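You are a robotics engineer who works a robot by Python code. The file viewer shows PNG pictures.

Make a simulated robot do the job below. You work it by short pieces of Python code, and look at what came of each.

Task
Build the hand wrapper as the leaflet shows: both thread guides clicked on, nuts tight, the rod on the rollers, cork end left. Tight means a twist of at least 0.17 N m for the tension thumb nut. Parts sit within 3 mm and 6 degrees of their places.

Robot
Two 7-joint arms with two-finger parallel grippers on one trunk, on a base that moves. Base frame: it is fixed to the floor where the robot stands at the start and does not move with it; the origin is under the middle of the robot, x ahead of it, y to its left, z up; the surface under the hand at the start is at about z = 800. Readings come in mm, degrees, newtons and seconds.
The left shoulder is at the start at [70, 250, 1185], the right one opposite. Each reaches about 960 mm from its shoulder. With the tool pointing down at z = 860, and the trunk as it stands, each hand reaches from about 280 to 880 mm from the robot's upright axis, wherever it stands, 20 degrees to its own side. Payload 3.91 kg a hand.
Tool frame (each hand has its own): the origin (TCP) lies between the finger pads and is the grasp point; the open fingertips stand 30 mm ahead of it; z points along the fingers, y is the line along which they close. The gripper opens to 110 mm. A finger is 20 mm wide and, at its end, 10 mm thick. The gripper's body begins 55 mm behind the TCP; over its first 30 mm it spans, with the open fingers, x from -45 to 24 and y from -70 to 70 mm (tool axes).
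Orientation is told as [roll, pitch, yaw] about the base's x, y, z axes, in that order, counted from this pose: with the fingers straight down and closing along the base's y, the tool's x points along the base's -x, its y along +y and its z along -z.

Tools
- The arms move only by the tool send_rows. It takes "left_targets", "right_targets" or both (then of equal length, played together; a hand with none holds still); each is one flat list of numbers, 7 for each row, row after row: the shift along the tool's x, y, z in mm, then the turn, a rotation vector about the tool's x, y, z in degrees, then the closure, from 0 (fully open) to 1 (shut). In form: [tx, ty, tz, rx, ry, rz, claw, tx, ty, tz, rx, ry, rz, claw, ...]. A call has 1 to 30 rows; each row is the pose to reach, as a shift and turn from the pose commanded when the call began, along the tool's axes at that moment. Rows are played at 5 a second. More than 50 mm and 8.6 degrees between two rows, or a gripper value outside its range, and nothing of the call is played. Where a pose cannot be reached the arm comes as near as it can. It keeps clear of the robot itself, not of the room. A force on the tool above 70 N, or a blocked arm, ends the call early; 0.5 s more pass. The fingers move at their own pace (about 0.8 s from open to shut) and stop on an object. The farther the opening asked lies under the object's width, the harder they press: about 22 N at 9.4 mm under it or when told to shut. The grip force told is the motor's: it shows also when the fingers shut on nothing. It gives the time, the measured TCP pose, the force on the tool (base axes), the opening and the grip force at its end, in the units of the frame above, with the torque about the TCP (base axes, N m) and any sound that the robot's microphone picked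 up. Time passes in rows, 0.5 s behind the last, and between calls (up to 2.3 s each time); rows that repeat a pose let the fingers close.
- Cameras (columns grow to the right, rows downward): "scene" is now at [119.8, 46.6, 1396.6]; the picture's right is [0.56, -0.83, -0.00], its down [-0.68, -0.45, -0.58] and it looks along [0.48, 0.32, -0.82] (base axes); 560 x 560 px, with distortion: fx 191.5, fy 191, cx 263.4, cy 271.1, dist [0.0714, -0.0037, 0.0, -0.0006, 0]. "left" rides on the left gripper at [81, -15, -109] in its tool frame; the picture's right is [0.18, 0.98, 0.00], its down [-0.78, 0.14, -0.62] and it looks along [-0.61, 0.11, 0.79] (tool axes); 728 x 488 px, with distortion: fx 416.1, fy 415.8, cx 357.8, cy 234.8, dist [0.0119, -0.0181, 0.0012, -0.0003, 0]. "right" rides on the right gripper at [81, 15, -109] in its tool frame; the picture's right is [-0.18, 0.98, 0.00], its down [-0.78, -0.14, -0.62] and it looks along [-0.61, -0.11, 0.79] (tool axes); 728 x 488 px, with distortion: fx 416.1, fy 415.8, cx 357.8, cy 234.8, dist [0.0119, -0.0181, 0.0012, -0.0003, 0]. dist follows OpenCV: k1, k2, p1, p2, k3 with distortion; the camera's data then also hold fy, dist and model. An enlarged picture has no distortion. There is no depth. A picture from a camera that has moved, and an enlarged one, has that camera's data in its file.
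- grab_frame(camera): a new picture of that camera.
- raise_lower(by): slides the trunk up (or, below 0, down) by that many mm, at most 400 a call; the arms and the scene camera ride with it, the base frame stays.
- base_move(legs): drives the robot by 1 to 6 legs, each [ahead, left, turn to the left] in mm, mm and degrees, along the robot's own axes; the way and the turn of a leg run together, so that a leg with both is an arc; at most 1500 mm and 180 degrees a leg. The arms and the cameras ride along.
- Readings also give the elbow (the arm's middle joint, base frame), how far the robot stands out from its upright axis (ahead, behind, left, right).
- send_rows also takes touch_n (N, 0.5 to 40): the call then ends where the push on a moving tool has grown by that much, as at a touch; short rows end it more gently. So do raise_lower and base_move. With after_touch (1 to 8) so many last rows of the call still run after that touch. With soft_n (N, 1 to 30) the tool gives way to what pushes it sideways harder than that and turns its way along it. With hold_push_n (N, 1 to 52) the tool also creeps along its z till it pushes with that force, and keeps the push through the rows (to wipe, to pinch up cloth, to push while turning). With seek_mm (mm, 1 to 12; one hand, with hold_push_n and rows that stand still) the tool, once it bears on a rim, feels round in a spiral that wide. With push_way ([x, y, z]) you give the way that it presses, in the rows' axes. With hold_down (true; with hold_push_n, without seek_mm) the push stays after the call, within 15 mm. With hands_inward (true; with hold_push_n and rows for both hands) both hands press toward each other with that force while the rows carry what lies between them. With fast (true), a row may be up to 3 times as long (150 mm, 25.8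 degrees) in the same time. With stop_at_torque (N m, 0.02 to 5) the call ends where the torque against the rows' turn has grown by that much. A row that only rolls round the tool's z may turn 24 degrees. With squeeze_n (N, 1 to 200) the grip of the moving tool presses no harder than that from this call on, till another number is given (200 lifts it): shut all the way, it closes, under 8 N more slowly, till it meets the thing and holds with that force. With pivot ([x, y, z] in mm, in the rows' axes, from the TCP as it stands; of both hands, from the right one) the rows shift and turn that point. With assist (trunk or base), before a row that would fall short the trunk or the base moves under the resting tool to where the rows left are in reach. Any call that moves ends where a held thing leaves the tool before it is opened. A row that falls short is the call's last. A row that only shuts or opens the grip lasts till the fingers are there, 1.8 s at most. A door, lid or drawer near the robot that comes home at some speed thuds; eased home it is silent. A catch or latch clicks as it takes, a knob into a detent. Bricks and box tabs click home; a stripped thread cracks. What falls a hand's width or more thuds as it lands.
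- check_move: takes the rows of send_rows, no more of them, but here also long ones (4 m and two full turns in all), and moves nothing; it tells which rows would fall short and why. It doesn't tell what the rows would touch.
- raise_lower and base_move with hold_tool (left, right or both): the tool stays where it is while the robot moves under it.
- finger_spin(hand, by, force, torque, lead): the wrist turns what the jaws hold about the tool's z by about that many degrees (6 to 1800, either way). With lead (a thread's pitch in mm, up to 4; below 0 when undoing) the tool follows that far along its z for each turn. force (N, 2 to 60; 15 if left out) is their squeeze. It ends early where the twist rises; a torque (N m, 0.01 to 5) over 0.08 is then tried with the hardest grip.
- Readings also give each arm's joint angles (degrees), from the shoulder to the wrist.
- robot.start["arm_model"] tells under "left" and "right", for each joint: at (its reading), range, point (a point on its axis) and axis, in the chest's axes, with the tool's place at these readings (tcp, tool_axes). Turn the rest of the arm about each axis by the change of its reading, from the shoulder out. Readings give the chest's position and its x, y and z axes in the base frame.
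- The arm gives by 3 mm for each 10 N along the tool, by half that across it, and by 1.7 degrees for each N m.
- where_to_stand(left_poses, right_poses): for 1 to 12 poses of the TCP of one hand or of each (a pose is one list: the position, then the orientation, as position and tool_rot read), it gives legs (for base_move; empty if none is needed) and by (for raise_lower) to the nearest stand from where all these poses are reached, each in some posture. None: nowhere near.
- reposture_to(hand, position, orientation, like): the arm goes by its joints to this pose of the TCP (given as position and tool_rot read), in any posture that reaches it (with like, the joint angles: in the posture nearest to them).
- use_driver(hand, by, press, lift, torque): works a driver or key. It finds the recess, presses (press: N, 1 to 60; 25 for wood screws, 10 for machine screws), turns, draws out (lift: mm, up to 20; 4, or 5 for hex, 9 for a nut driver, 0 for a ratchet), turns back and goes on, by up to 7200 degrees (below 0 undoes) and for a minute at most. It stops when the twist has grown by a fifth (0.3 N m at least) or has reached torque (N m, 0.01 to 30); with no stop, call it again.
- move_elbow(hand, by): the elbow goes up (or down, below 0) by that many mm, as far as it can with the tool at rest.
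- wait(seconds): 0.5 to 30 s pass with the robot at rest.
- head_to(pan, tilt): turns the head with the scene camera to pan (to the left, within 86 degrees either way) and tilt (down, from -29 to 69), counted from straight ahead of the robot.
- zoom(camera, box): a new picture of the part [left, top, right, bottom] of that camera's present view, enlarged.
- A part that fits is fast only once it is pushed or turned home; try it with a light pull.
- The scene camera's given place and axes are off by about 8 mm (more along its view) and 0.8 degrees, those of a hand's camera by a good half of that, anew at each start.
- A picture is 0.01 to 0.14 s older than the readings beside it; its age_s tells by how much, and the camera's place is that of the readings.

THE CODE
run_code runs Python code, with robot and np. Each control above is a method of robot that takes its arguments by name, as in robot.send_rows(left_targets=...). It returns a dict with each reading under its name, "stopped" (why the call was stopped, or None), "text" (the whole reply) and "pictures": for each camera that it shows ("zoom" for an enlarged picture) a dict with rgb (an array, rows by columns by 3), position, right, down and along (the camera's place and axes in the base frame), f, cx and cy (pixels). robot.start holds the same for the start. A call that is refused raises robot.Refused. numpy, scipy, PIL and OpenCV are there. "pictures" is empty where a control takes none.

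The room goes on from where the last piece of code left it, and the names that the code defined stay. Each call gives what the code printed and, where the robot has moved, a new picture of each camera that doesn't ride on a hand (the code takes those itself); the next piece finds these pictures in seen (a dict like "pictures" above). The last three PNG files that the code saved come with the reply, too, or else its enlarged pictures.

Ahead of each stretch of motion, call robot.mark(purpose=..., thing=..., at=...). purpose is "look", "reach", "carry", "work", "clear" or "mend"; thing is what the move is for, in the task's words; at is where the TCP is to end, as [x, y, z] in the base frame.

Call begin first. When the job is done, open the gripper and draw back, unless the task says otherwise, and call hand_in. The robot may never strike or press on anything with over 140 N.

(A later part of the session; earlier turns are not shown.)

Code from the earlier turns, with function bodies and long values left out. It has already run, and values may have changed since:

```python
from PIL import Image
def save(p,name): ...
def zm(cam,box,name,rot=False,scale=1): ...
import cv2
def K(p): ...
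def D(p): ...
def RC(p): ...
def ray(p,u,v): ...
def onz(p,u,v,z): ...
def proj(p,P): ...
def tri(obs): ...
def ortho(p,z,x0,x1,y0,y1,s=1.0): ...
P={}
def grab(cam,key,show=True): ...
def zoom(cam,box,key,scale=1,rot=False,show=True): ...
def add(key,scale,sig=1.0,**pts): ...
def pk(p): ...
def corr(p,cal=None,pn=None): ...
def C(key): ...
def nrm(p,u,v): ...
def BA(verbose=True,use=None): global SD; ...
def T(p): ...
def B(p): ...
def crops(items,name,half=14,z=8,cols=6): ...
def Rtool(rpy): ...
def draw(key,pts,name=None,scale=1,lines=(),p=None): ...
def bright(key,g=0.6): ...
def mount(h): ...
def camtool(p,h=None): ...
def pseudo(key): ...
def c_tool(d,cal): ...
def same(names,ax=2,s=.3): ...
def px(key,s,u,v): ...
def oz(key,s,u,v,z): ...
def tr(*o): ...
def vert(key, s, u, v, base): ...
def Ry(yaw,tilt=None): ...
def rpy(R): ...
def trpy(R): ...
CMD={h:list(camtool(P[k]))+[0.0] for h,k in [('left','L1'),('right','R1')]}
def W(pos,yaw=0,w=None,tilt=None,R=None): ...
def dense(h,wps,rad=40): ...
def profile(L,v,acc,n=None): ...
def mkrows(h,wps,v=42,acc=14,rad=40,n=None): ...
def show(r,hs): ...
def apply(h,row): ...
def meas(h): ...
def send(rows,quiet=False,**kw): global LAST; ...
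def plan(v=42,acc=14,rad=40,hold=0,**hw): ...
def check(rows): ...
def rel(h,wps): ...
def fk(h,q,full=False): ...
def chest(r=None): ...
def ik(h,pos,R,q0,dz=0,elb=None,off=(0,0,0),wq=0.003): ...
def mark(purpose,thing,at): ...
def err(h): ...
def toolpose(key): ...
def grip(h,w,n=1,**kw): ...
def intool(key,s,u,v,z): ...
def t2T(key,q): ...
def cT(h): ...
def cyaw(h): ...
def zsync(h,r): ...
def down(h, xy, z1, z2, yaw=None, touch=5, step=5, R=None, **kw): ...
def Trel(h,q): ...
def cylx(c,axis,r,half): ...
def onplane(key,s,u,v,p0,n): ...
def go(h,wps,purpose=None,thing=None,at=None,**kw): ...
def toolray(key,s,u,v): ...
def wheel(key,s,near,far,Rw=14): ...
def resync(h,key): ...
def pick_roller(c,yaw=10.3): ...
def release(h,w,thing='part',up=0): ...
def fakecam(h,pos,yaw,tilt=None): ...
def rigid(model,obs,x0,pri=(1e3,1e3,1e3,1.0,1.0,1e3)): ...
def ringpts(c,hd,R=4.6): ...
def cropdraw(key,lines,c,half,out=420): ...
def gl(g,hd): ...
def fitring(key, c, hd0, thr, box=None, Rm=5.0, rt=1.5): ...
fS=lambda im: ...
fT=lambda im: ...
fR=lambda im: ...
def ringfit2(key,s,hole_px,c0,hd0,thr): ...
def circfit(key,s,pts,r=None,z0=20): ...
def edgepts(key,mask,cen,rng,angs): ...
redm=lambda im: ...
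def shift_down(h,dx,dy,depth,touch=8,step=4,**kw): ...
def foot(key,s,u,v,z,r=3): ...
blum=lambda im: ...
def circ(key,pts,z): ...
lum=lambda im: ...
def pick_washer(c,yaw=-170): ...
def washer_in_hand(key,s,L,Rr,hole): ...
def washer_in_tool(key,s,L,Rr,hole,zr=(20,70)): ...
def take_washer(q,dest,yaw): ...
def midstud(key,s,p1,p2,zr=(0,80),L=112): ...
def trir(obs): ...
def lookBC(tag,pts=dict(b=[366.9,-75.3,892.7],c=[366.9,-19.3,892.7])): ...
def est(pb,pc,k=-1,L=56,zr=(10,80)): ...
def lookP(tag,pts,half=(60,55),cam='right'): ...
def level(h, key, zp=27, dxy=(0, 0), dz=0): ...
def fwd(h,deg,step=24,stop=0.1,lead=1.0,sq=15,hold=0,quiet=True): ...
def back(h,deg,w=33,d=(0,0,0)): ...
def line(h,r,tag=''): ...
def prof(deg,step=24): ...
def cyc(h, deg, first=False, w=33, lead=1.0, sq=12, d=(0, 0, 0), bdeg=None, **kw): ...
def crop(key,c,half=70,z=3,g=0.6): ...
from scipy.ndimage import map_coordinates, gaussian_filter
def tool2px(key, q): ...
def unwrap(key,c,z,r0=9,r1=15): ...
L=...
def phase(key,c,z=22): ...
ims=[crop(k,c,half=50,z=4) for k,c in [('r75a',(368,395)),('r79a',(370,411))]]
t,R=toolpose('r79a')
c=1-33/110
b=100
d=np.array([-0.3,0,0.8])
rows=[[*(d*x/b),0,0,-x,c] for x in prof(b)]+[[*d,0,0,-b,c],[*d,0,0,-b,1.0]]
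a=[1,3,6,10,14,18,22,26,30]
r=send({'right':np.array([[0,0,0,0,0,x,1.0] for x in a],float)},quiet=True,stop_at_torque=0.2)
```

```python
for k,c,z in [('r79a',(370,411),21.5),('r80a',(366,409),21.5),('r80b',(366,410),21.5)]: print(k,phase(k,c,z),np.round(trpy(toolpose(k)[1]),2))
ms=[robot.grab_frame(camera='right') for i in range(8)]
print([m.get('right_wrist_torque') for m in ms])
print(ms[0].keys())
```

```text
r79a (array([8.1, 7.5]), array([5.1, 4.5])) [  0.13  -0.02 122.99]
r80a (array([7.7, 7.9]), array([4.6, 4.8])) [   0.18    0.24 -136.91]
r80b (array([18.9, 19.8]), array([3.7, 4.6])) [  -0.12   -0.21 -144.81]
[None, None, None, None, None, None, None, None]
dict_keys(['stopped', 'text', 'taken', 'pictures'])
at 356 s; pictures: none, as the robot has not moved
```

```python
ims=[crop(k,c,half=50,z=6) for k,c in [('r69a',(378,392)),('r72a',(363,398))]]
Image.fromarray(np.hstack(ims)).save('cmp1.png')
def circ(key,c,z,r,n=90):
    th=np.linspace(0,2*np.pi,n); return tool2px(key,np.c_[c[0]+r*np.cos(th),c[1]+r*np.sin(th),np.full(n,z)])
def overlay(key,circs,c,half=150,z=3,g=0.6):
    im=crop(key,c,half,z,g); u,v=c[0]/1.2,c[1]/1.2
    for cc,zz,rr in circs:
        w=(circ(key,cc,zz,rr)-[u,v])*z+half*z; cv2.polylines(im,[np.round(w*16).astype(np.int32)],False,(255,0,255),1,cv2.LINE_AA,4)
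    return im
h=intool('r69a',1.2,378,392,21.2)
Image.fromarray(overlay('r69a',[(h,21.2,3.85),(h,21.7,3.3),(h,31.2,3.3),(h,33.2,3.3),(h,21.7,12.2),(h,31.2,12.2)],(378,360),half=160,z=3)).save('cmp2.png')
h=intool('r80b',1.2,366,410,21.5)
Image.fromarray(overlay('r80b',[(h,21.5,3.85),(h,31.5,12.2),(h,33.5,12),(h,37.5,12),(h,24.5,2.0)],(366,330),half=160,z=3)).save('cmp3.png')
```

```text
at 356 s; pictures: cmp1.png, cmp2.png, cmp3.png
```

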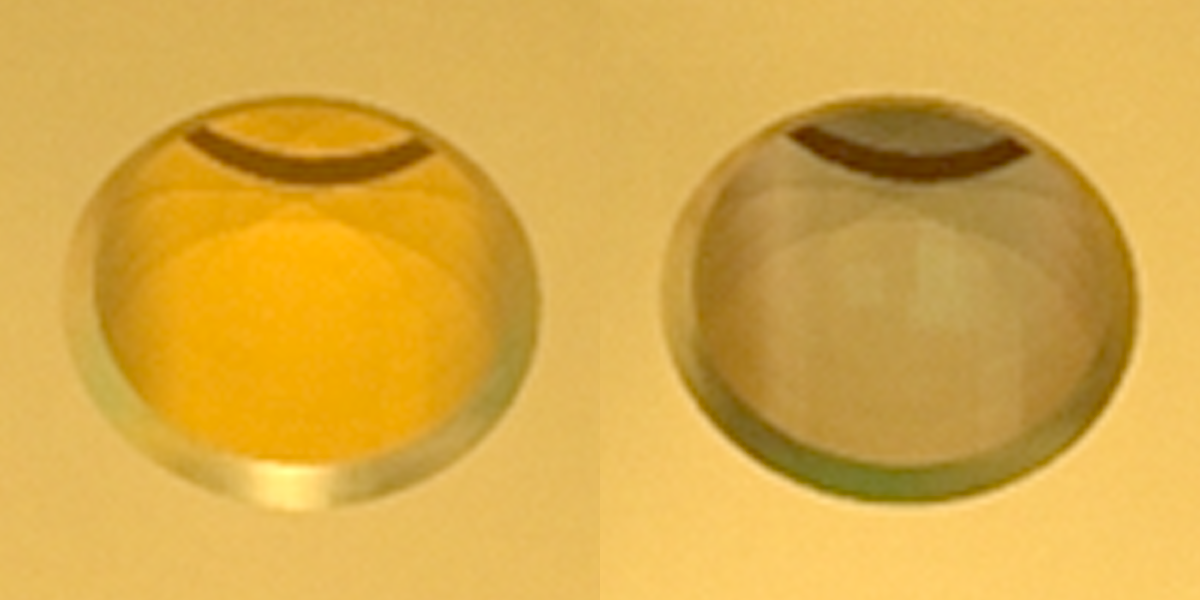

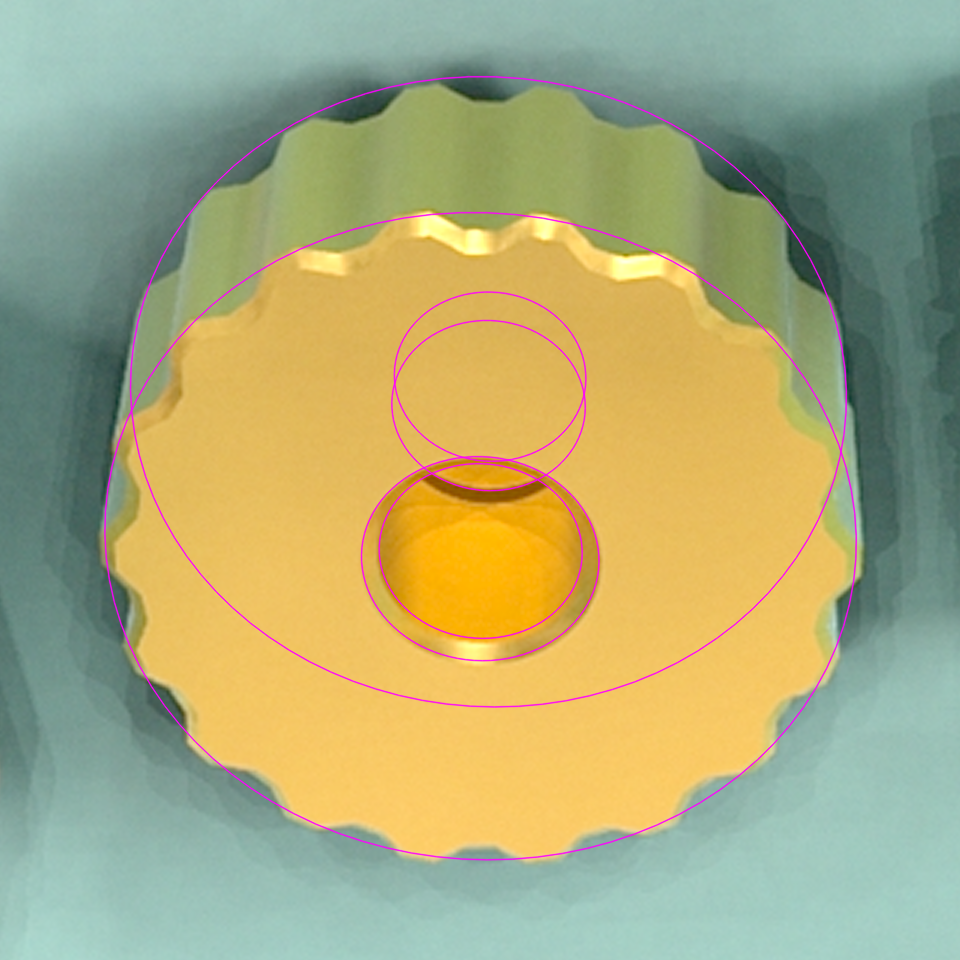

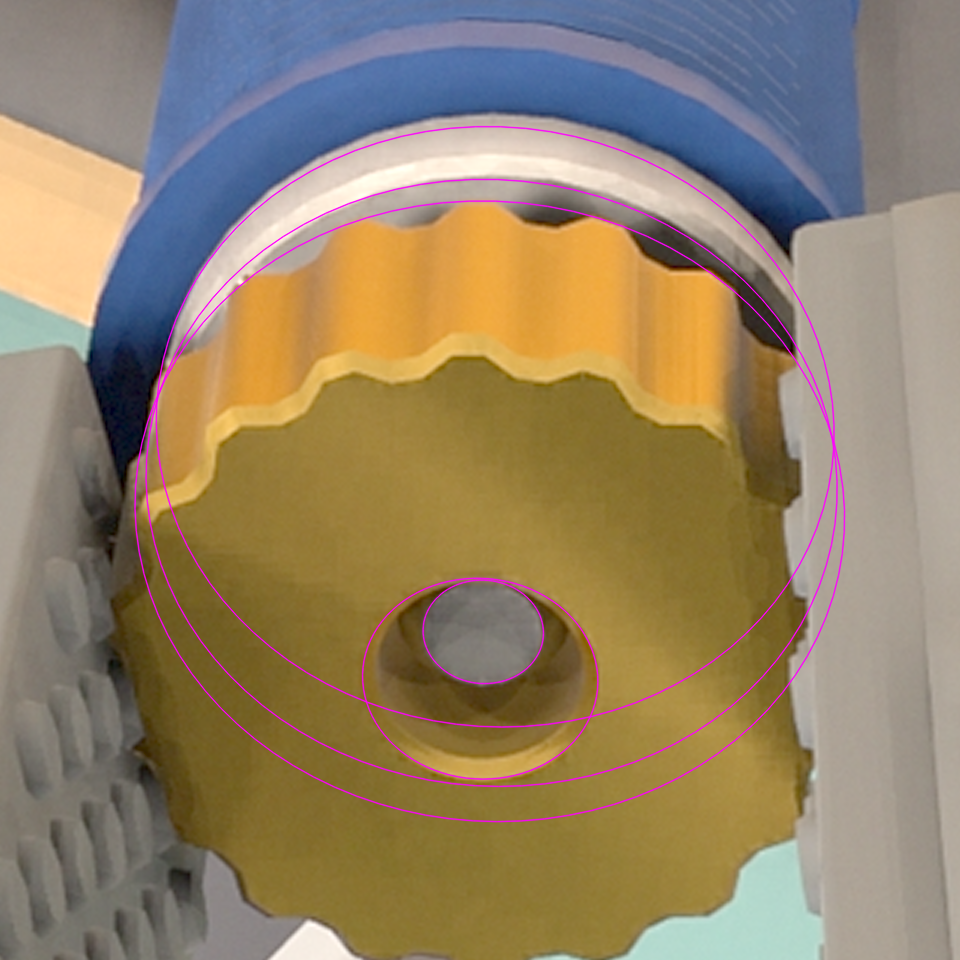

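```python
t,R=toolpose('r80b'); CMD['right']=[t.copy(),R.copy(),1.0]
mark('work','thumb nut',cT('right'))
r=send({'right':np.array([[0,0,0,0,0,x,1.0] for x in (2,5,8)],float)},quiet=True); line('right',r)
zoom('right',[290,100,430,230],'r81a',1.2,show=False); print(phase('r81a',(366,410),21.5))
release('right',36,'thumb nut')
p=cT('right'); y0=trpy(CMD['right'][1])[2]
r=go('right',[W([p[0],p[1],950],y0,36),W([480,-160,965],y0/2,38),W([605.3,-194.0,930],0,38),W([605.3,-194.0,880],0,38)],'reach','thumb nut',rad=25)
zoom('right',[270,60,430,240],'r81b',1.2); grab('right','r81')
```

```text
t 356.6 pos [ 365.5 -130.4  916.9] rot [  -0.1   -0.3 -152.5] F [-0.1  0.3  0.6] Mz 0.18 w 23.0 22.0 J7 66.1 elb 1067.4  
(array([11.8,  4. ]), array([ 4.1, 16.3]))
right pos [ 607.1 -195.1  880.6] rot [ 0.2 -0.1  0.2] cmd [ 605.3 -194.   880. ] F [ 0.2 -0.2  0.4] M [ 0.01 -0.02 -0.04] w 36.9 0.0 J [  77   40  -86   96 -101   86 -124] elb [ 382 -489 1100]
t 362.3 stopped: None chest z 1171.4 {"right joints allow a turn about the tool's z of": [300.0, -40.0]}
  camTCP [ 606.6 -194.4  881.9] [ 0.04 -0.2   0.25]
at 362 s; pictures: scene, r81b.png, r81.png
```

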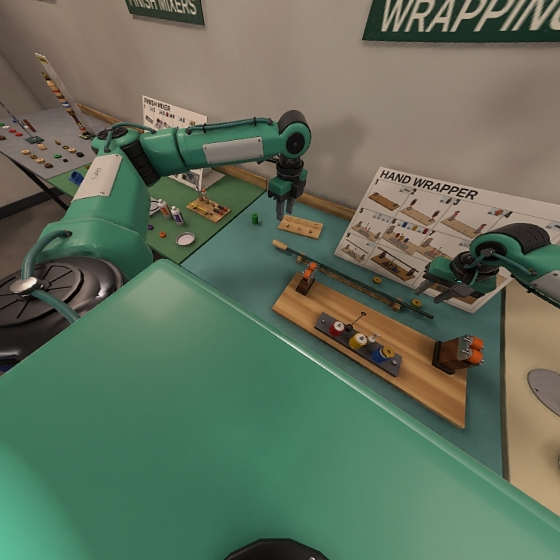

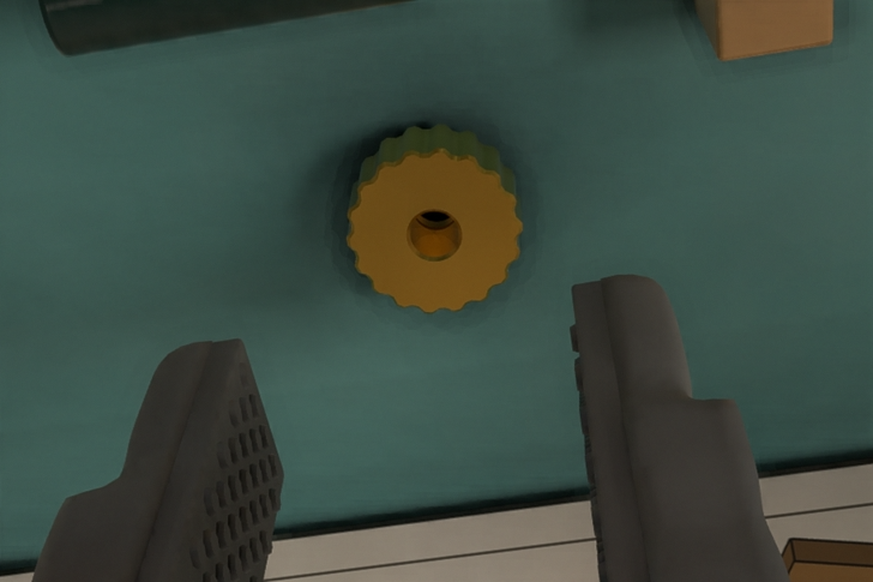

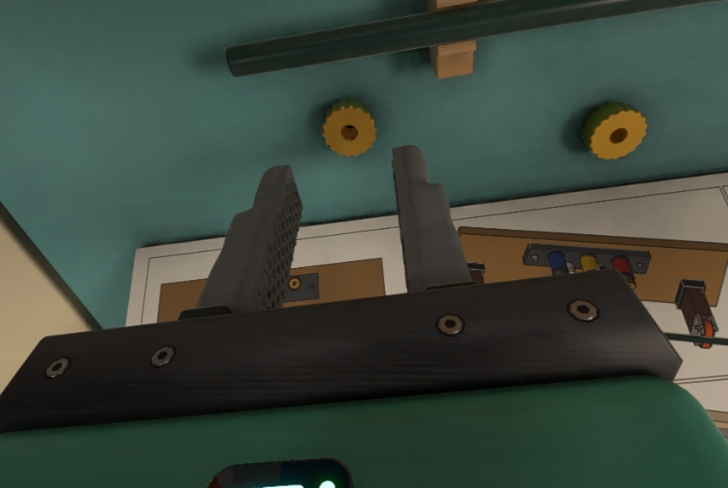

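```python
t,R=toolpose('r81b'); print(T(t))
for z in (812.5,813.4,814):
    print(z,oz('r81b',1.2,434,235,z), intool('r81b',1.2,434,235,t[2]-z), np.linalg.norm(oz('r81b',1.2,347,232,z-.4)-oz('r81b',1.2,523,234,z-.4)))
print('n1',oz('r81',1,619,135,813.4))
print('leaflet bottom',oz('r81',1,136,247,801.5),oz('r81',1,720,173,801.5))
grab('scene','s81',False)
bl=oz('s81',1,334,252,801.5); print('bl',bl)
for z in (1000,1030,1060,1090): print(z,oz('s81',1,381,167,z))
```

```text
[ 606.63 -194.41  881.87]
812.5 [ 606.28 -194.49  812.5 ] [ 0.59 -0.13 69.37] 24.77911428970723
813.4 [ 605.88 -194.39  813.4 ] [ 0.98 -0.03 68.47] 24.653821930077584
814 [ 605.62 -194.33  814.  ] [ 1.24  0.03 67.87] 24.57029369032451
n1 [627.72 -74.44 813.4 ]
leaflet bottom [ 660.42 -333.02  801.5 ] [664.94 -12.01 801.5 ]
bl [678.08  93.18 801.5 ]
1000 [ 955.94   93.36 1000.  ]
1030 [ 889.37   89.23 1030.  ]
1060 [ 822.79   85.11 1060.  ]
1090 [ 756.22   80.99 1090.  ]
at 362 s; pictures: none, as the robot has not moved
```

```python
resync('right','r81b')
r=go('right',[W([605.7,-193.4,860],0,36),W([605.7,-193.4,835.0],0,36)],'reach','thumb nut',v=25,acc=10,rad=8)
zoom('right',[290,100,430,230],'r82a',1.2)
```

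```text
resync by [ 1.33 -0.41  1.87] PN None
right pos [ 605.7 -195.   832.6] rot [ 0.2 -0.2  0.1] cmd [ 605.7 -193.4  835. ] F [ 0.3 -0.3  0.2] M [-0.02  0.04 -0.01] w 36.9 0.2 J [  73   39  -88   94 -104   82 -124] elb [ 381 -485 1073]
t 363.4 stopped: None chest z 1171.4 {"right joints allow a turn about the tool's z of": [310.0, -40.0]}
  camTCP [ 605.6 -194.2  833.4] [ 0.05 -0.3   0.1 ]
at 363 s; pictures: scene, r82a.png
```

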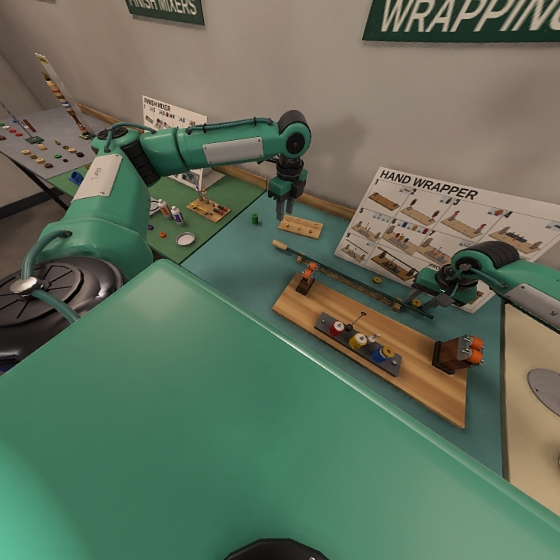

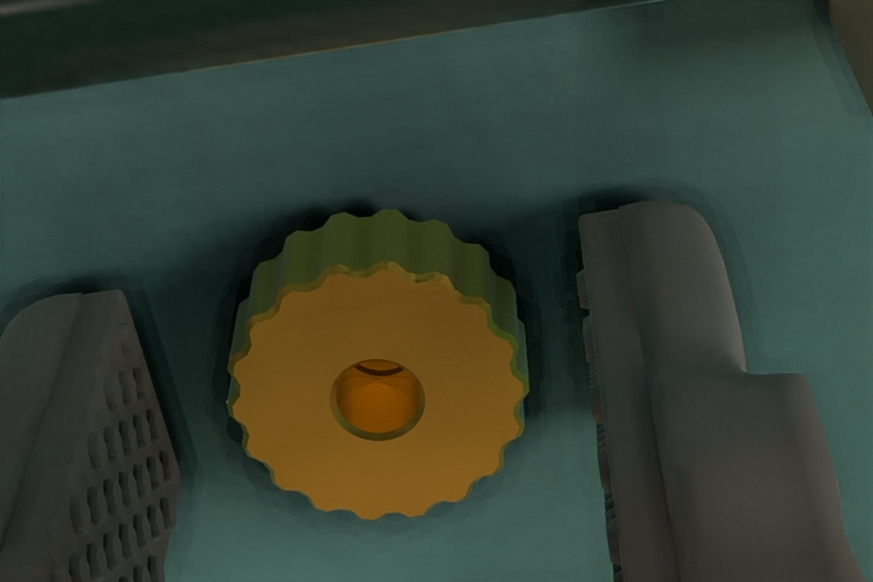

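```python
resync('right','r82a')
mark('reach','thumb nut',cT('right'))
r=grip('right',0,squeeze_n=200)
zoom('right',[290,100,430,230],'r83a',1.2)
zoom('scene',[340,300,380,340],'s83a',1.5)
im=np.asarray(P['r71']['rgb'])[190:260,540:620]; Image.fromarray(cv2.resize(im,None,fx=8,fy=8,interpolation=cv2.INTER_CUBIC)).save('ring.png')
```

```text
resync by [-0.07 -0.83 -1.6 ] PN None
right pos [ 605.7 -195.1  832.5] rot [ 0.2 -0.1  0.1] cmd [ 605.6 -194.2  833.4] F [-0.7 -0.   0.8] M [0.03 0.01 0.03] w 22.5 21.4 J [  73   39  -88   94 -104   82 -124] elb [ 381 -485 1073]
t 364.0 stopped: None chest z 1171.4 {"right joints allow a turn about the tool's z of": [310.0, -40.0]}
  camTCP [ 605.8 -194.2  833.2] [ 0.04 -0.24  0.11]
at 364 s; pictures: scene, r83a.png, s83a.png, ring.png
```

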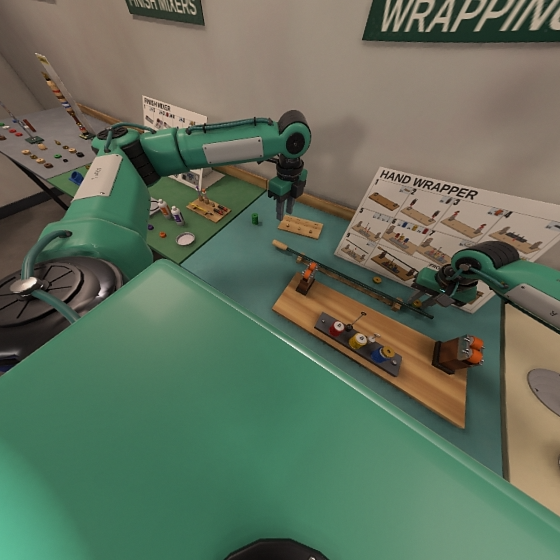

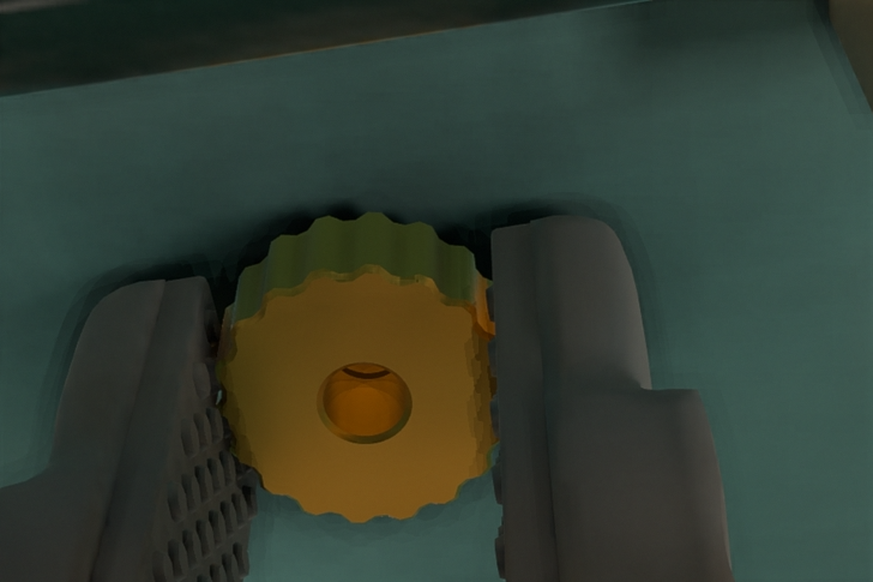

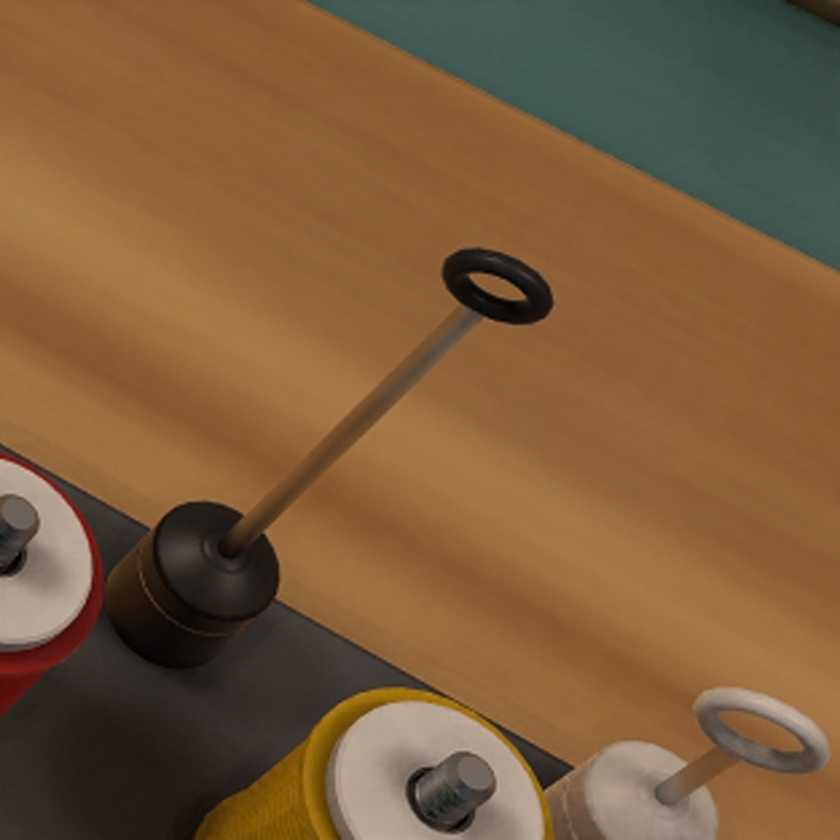

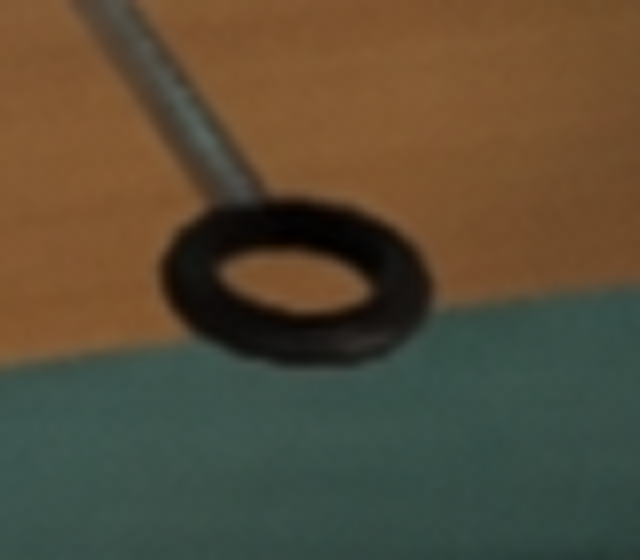

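```python
cu,cv_=540+296/8-.5,190+282/8-.5
for z in (944,946,948,950): print(z,oz('r71',1,cu,cv_,z),oz('r71',1,540+162/8-.5,190+272/8-.5,z),oz('s83a',1.5,497,286,z))
print('B scene',oz('s83a',1.5,474,772,892.7))
print(intool('r83a',1.2,365,403,21))
SB=[366.7,-75.3,892.7]
r=go('right',[W([605.8,-194.2,890],0),W([560,-170,975],-15),W([410,-95,1000],-72),W([366.7,-75.0,995],-82),W([366.7,-75.0,966],-82)],'carry','thumb nut',rad=25)
zoom('right',[290,70,430,200],'r84a',1.2); grab('right','r84')
```

```text
944 [395.69 -46.28 944.  ] [394.01 -52.57 944.  ] [394.83 -48.22 944.  ]
946 [394.02 -47.29 946.  ] [392.37 -53.48 946.  ] [393.54 -47.8  946.  ]
948 [392.35 -48.29 948.  ] [390.72 -54.39 948.  ] [392.25 -47.39 948.  ]
950 [390.67 -49.3  950.  ] [389.07 -55.3  950.  ] [390.97 -46.98 950.  ]
B scene [366.23 -75.29 892.7 ]
[ 0.15 -0.97 21.  ]
right pos [368.2 -76.  965.7] rot [  0.2   0.2 -81.8] cmd [366.7 -75.  966. ] F [-0.1 -0.3 -0.1] M [-0.01  0.02  0.03] w 22.5 22.2 J [ 80  31 -83 134 -95  97   4] elb [ 416 -442 1120]
t 367.5 stopped: None chest z 1171.7 {"right joints allow a turn about the tool's z of": [170.0, -170.0]}
  camTCP [366.  -75.8 968.2] [  0.19   0.14 -81.97]
at 367 s; pictures: scene, r84a.png, r84.png
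```

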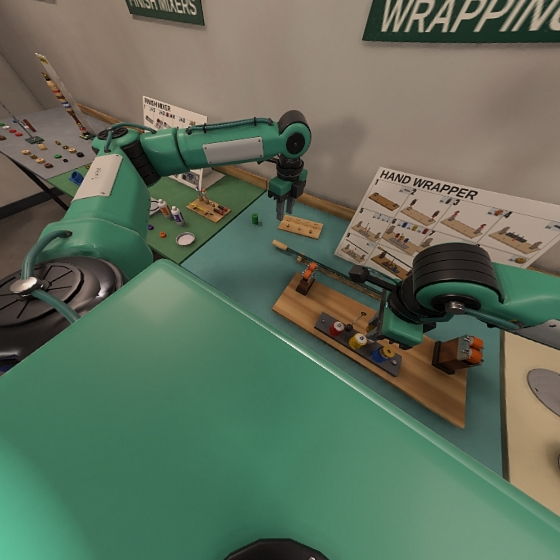

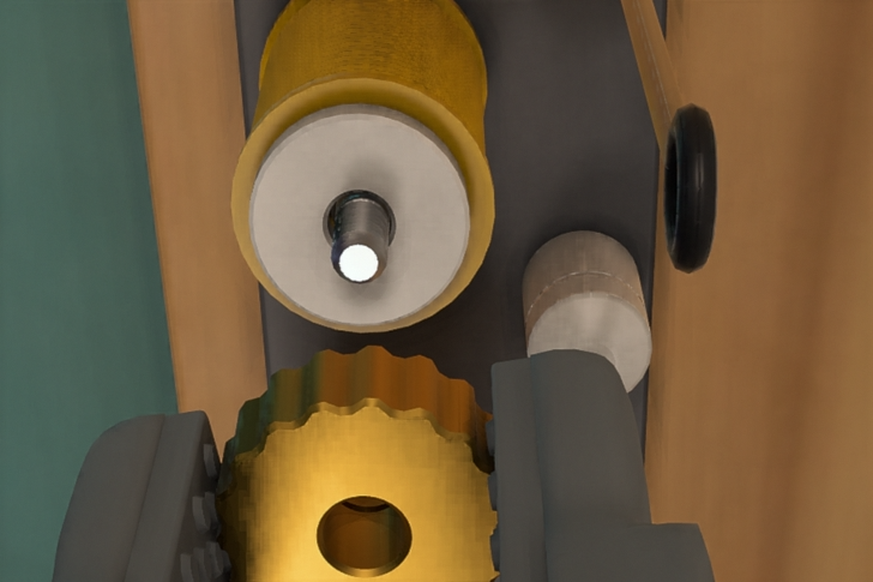

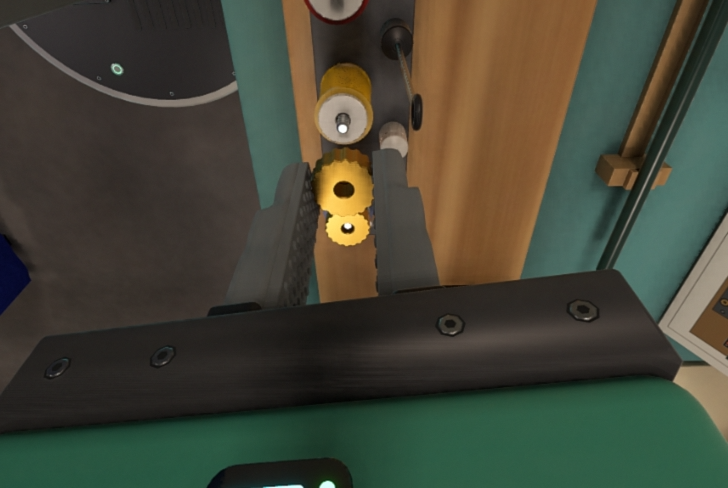

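```python
zoom('right',[290,160,410,270],'r84b',1.2); zoom('right',[330,0,450,110],'r84c',1.2)
for z in (73,74,75,76):
    print(z,np.round(intool('r84a',1.2,358,263,z),2),np.linalg.norm(intool('r84a',1.2,249,214,z+10.1)-intool('r84a',1.2,470,216,z+10.1)))
print('ref',np.linalg.norm(intool('r71a',1.2,265,238,80.8)-intool('r71a',1.2,490,236,80.8)))
print('nut',intool('r84a',1.2,364,537,21), np.linalg.norm(intool('r82a',1.2,227,400,21.4)-intool('r82a',1.2,529,398,21.4)))
t,R=toolpose('r84a'); print('ring',intool('r84a',1.2,692,188,t[2]-947.3),intool('r84a',1.2,692,272,t[2]-949), oz('r84a',1.2,692,188,947.3))
```

```text
73 [ 1.43 -3.24 73.  ] 23.646518568425442
74 [ 1.01 -3.37 74.  ] 23.769947461175455
75 [ 0.59 -3.49 75.  ] 23.893376353925458
76 [ 0.17 -3.61 76.  ] 24.016805246675478
ref 23.972701788539162
nut [ 0.17 -1.05 21.  ] 24.593864207554684
ring [24.78 27.84 20.86] [19.2  27.15 19.16] [390.17 -47.35 947.3 ]
at 367 s; pictures: r84b.png, r84c.png
```

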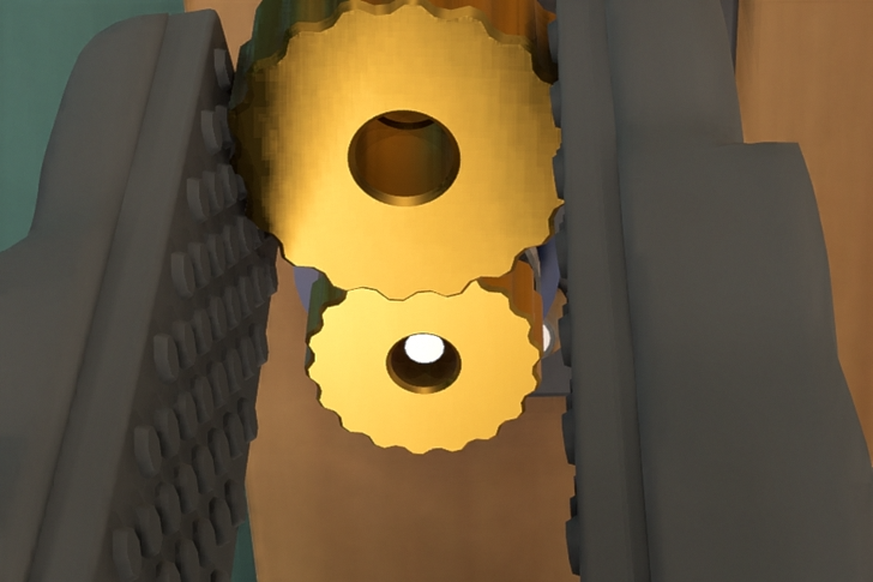

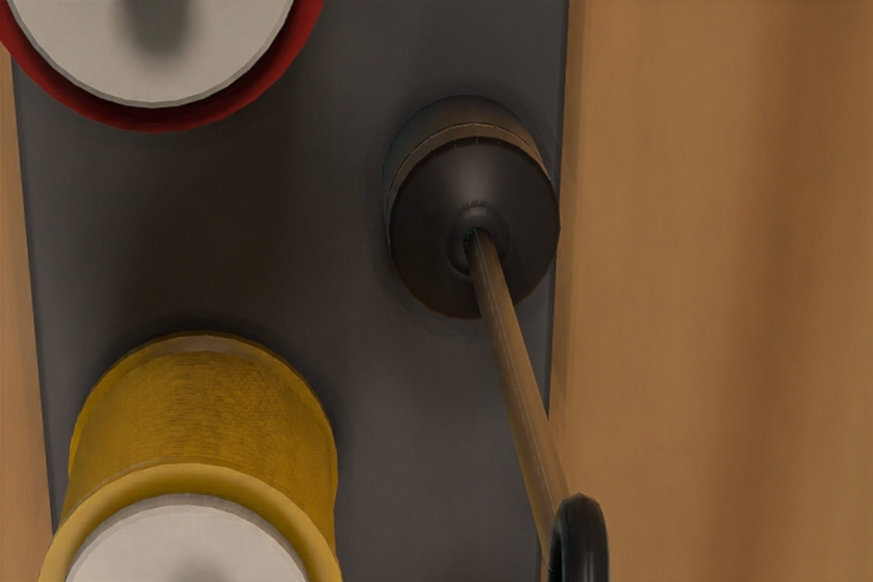

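```python
a=intool('r84b',1.2,424,348,75.4); b=intool('r84a',1.2,358,263,75.4); print(a,b,np.linalg.norm(a-b)); AB=b-a
resync('right','r84a')
p=Trel('right',[0.3,-2.5,38.5]); print(p)
r=go('right',[W([p[0],p[1],p[2]+14],-82),W(p,-82)],'carry','thumb nut',v=20,acc=8,rad=3)
zoom('right',[290,160,410,270],'r85b',1.2); zoom('right',[275,0,395,110],'r85c',1.2); grab('right','r85')
```

```text
[-55.45 -12.02  75.4 ] [ 0.42 -3.54 75.4 ] 56.51180492355508
resync by [-0.72 -0.78  2.16] PN None
[363.47 -75.83 929.66]
right pos [364.5 -75.6 925.6] rot [  0.2   0.2 -81.8] cmd [363.5 -75.8 929.7] F [ 0.3 -0.   1.1] M [-0.01 -0.02  0.01] w 22.5 21.7 J [  76   32  -87  134 -102   95    3] elb [ 410 -443 1089]
t 368.8 stopped: None chest z 1171.0 {"right joints allow a turn about the tool's z of": [170.0, -170.0]}
  camTCP [363.7 -74.8 926.2] [  0.28   0.12 -81.79]
at 369 s; pictures: scene, r85b.png, r85c.png, r85.png
```

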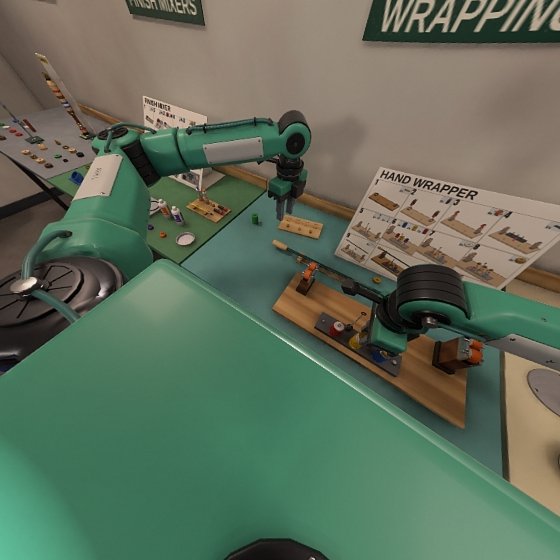

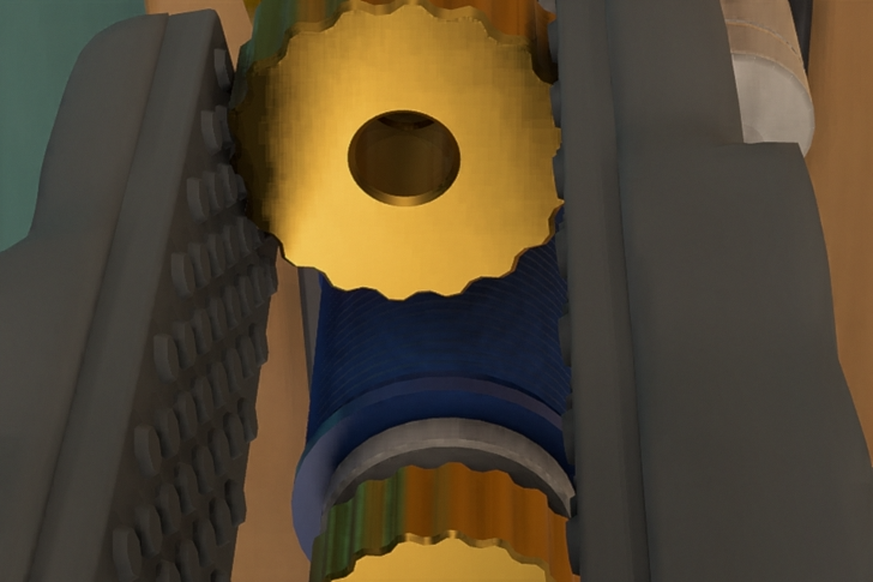

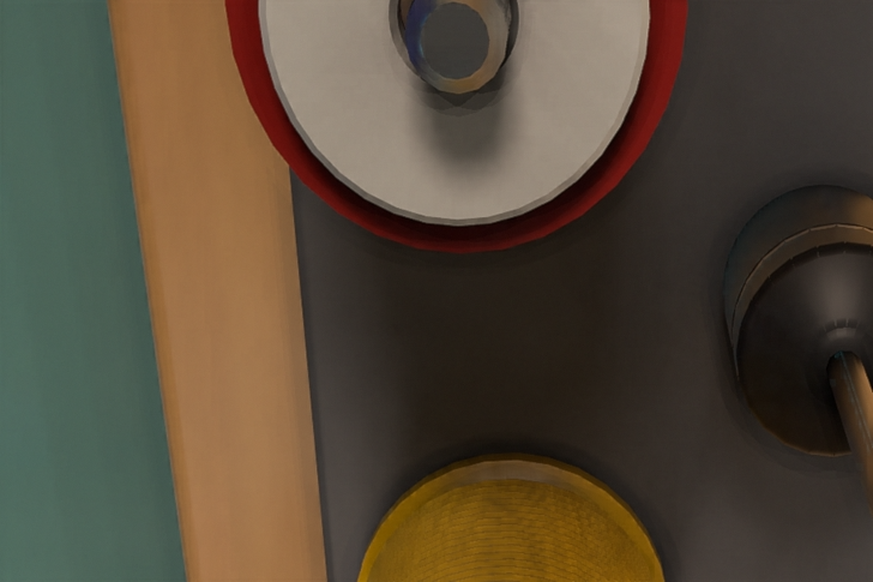

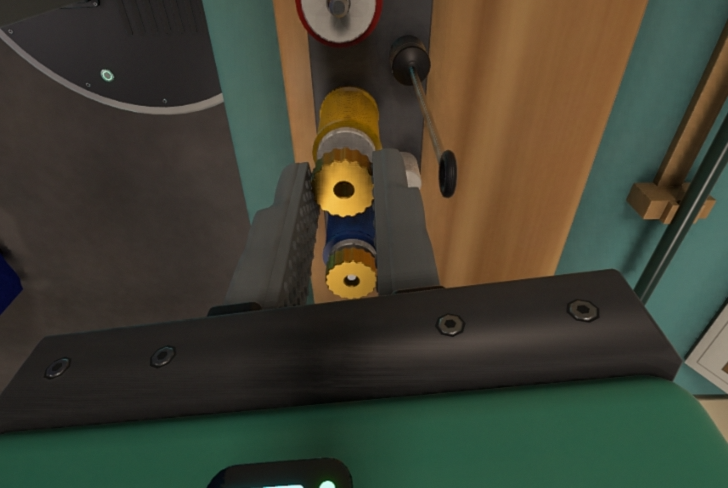

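```python
zoom('right',[295,215,415,325],'r85d',1.2)
```

```text
at 369 s; pictures: r85d.png
```

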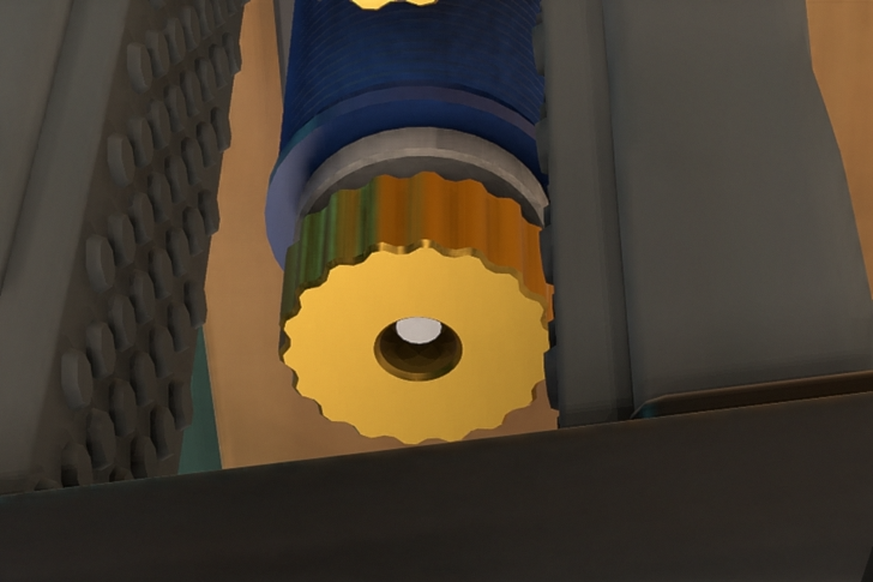

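```python
pa=('r85d',1.2,419,328); pc=('r85c',1.2,454,40)
print(est(pa,pc,k=0.5,L=112))
for z in (33,34,35,36): a,c=intool(*pa,z),intool(*pc,z); print(z,(a+c)/2,np.linalg.norm(a-c))
print(intool('r85b',1.2,404,158,21))
```

```text
[ 1.16 -0.22 32.88]
33 [ 1.09 -0.24 33.  ] 112.09057723382588
34 [ 0.55 -0.38 34.  ] 112.88284825962833
35 [ 0.01 -0.51 35.  ] 113.6751192854308
36 [-0.53 -0.65 36.  ] 114.46739031123332
[ 0.2  -1.02 21.  ]
at 369 s; pictures: none, as the robot has not moved
```

```python
resync('right','r85b')
mark('carry','thumb nut',Trel('right',[0.65,0.7,6]))
r=shift_down('right',0.65,0.7,9,touch=4,step=1.5)
zoom('right',[290,100,430,230],'r86a',1.2); zoom('right',[275,0,395,110],'r86c',1.2); zoom('right',[295,215,415,325],'r86d',1.2)
```

```text
resync by [ 0.24  1.06 -3.5 ] PN None
right pos [364.5 -75.  921.7] rot [  0.3   0.1 -81.8] cmd [364.3 -74.  917.2] F [-0.5 -0.2 -0.8] M [-0.02 -0.03  0.01] w 22.5 22.0 J [  76   31  -88  133 -103   94    3] elb [ 413 -441 1089]
t 371.1 stopped: stopped in row 8 (right hand): the force on the tool changed by as much as was asked; the commanded pose now lies on the row's line, as far along as the tool got chest z 1170.9 {"right joints allow a turn about the tool's z of": [170.0, -170.0], 'stopped in row 8 (right hand)': "the force on the tool changed by as much as was asked; the commanded pose now lies on the row's line, as far along as the tool got"}
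  camTCP [364.5 -74.3 920.8] [  0.28  -0.04 -81.82]
at 371 s; pictures: scene, r86a.png, r86c.png, r86d.png
```

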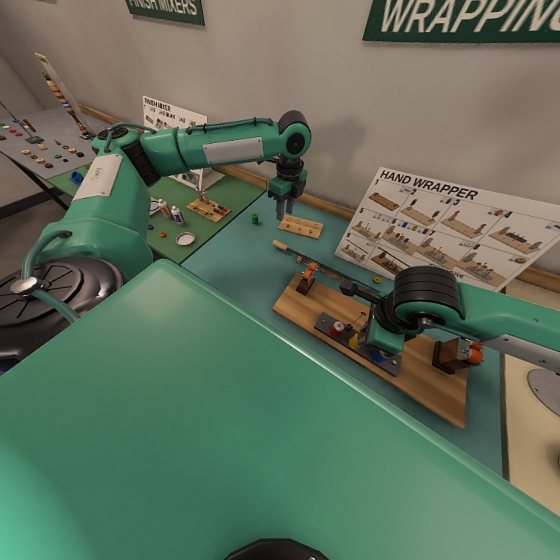

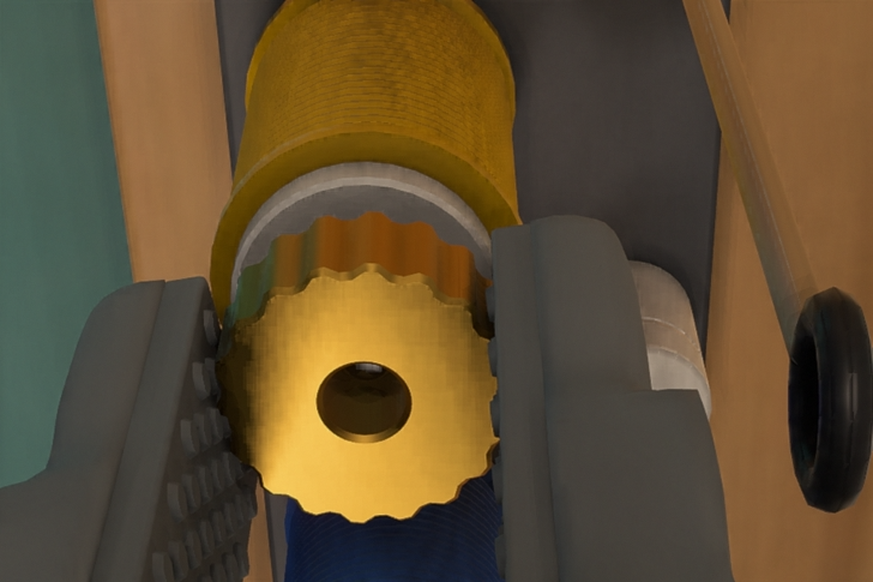

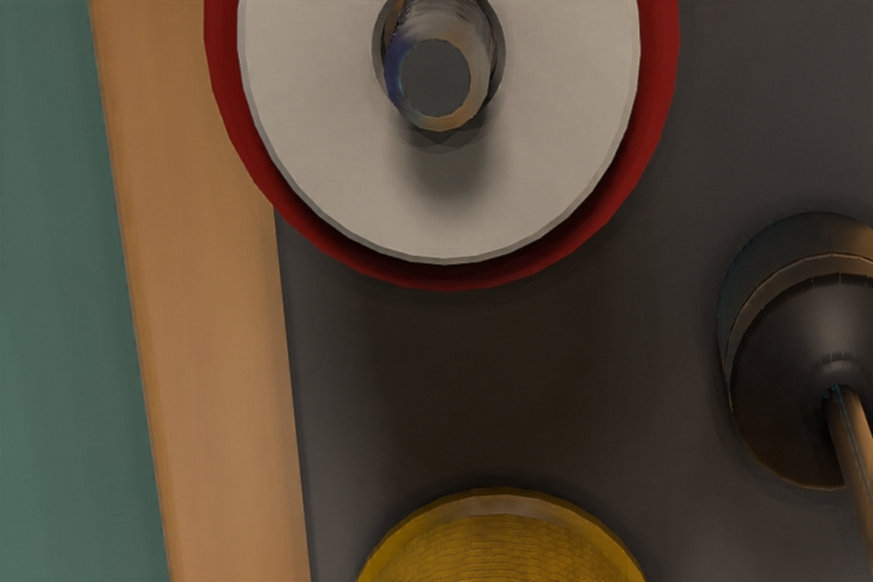

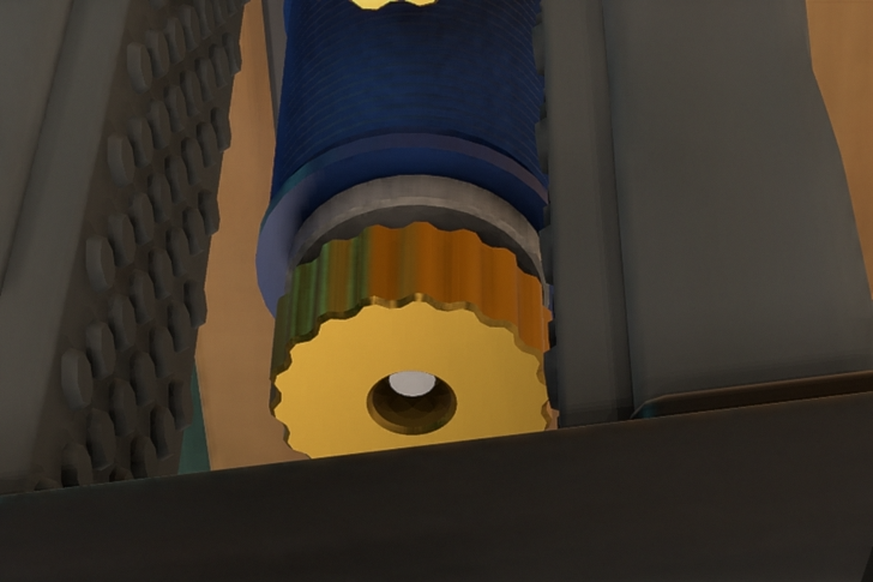

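```python
print(est(('r86d',1.2,412,381),('r86c',1.2,436,78),k=0.5,L=112))
t,R=toolpose('r86a'); CMD['right']=[t.copy(),R.copy(),1.0]
def strokes(h,n,deg=110,first=False,w=32,lead=1.0,d=(0,0,0),**kw):
    c=1-w/110; rows=[]; z=0.; d=np.array(d,float); a0=0.
    for i in range(n):
        if not(first and i==0):
            rows+=[[d[0]*(i>0),d[1]*(i>0),z,0,0,a0,c]]
            zz=z+(d[2] if i==0 else 0)
            rows+=[[d[0],d[1],zz,0,0,a0-x,c] for x in prof(deg)]; a0-=deg; z=zz
            rows+=[[d[0],d[1],z,0,0,a0,c],[d[0],d[1],z,0,0,a0,1.0]]
        elif first: z=d[2]
        rows+=[[d[0],d[1],z+lead*x/360,0,0,a0+x,1.0] for x in prof(deg)]; a0+=deg; z+=lead*deg/360
    r=send({h:np.array(rows,float)},quiet=True,**kw); line(h,r,'strokes'); return r
mark('work','thumb nut',Trel('right',[0,0,3.5]))
r=strokes('right',1,first=True,d=(0,0,0.5))
zoom('right',[290,100,430,230],'r87a',1.2); grab('right','r87')
```

```text
[ 0.32 -1.02 27.28]
strokes t 372.6 pos [364.2 -74.5 921.4] rot [  0.2   0.2 167.9] F [-2.5  1.7  1. ] Mz 0.03 w 22.5 22.1 J7 111.8 elb 1057.5
at 373 s; pictures: scene, r87a.png, r87.png
```

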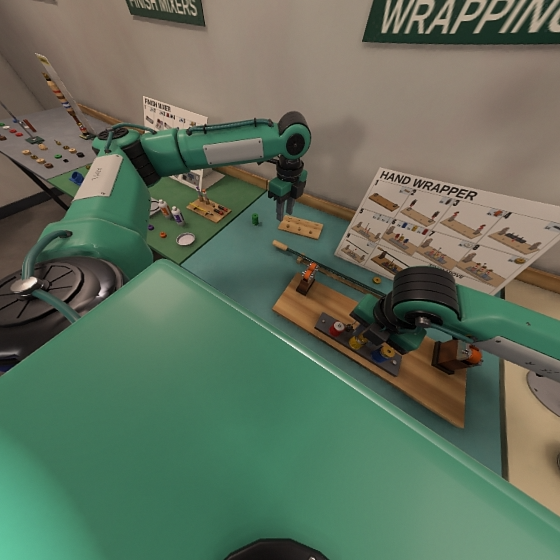

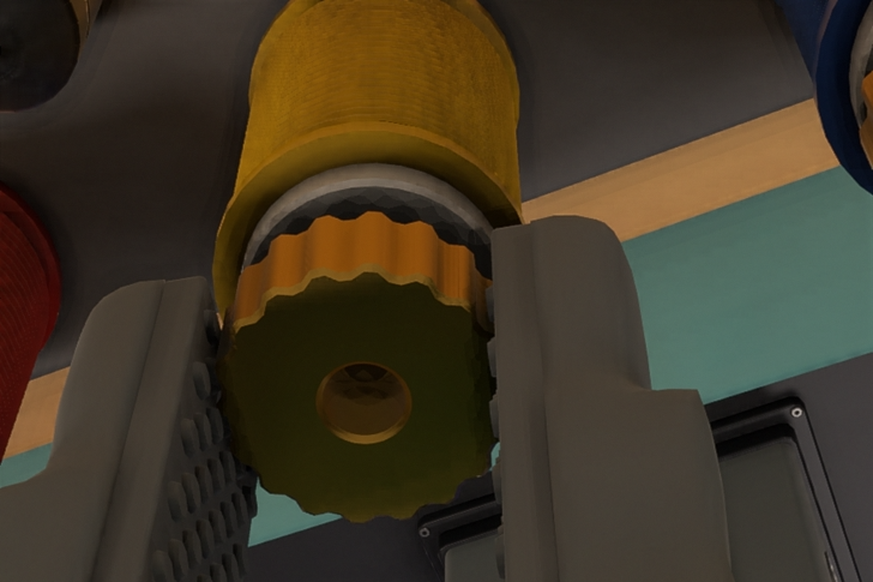

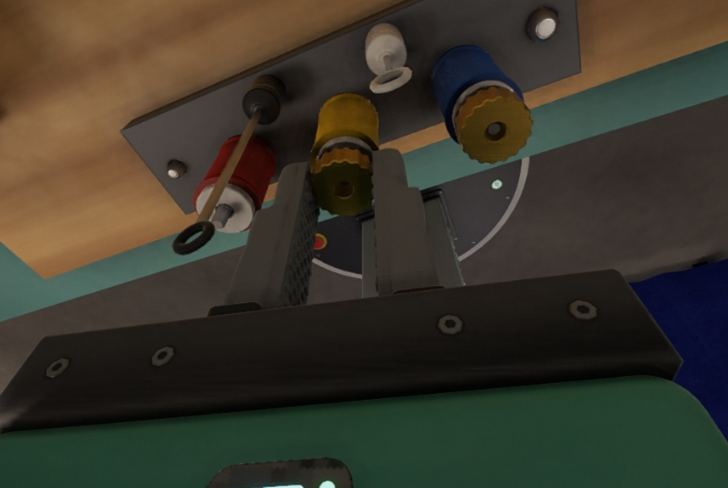

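```python
ims=[crop('r87a',(364,402),half=50,z=3)]
for i in range(4):
    r=strokes('right',2)
    k='r88_%d'%i; zoom('right',[290,100,430,230],k,1.2,show=(i==3)); ims.append(crop(k,(364,402),half=50,z=3))
    if r['stopped'] or np.linalg.norm(r['right_ft_force'])>8 or abs(r['right_wrist_torque'][2])>0.1: break
Image.fromarray(np.hstack(ims)).save('cmp1.png')
```

```text
strokes t 380.4 pos [365.2 -73.6 917.1] rot [  0.    0.3 168.1] F [0.2 0.9 0.3] Mz -0.01 w 22.5 22.2 J7 111.5 elb 1057.1  
strokes t 388.1 pos [365.  -73.6 916.7] rot [  0.3   0.  168.2] F [-0.2  1.4  0.6] Mz -0.01 w 22.7 22.0 J7 111.7 elb 1060.6  
strokes t 395.9 pos [365.2 -73.1 916.7] rot [  0.3   0.  168.3] F [-1.3  0.  -0.1] Mz 0.03 w 22.7 21.9 J7 111.4 elb 1057.5  
strokes t 403.7 pos [364.7 -73.1 916.4] rot [  0.    0.2 168.2] F [-1.   2.2 -0.3] Mz 0.0 w 22.6 21.8 J7 111.5 elb 1055.6
at 404 s; pictures: scene, r88_3.png, cmp1.png
```

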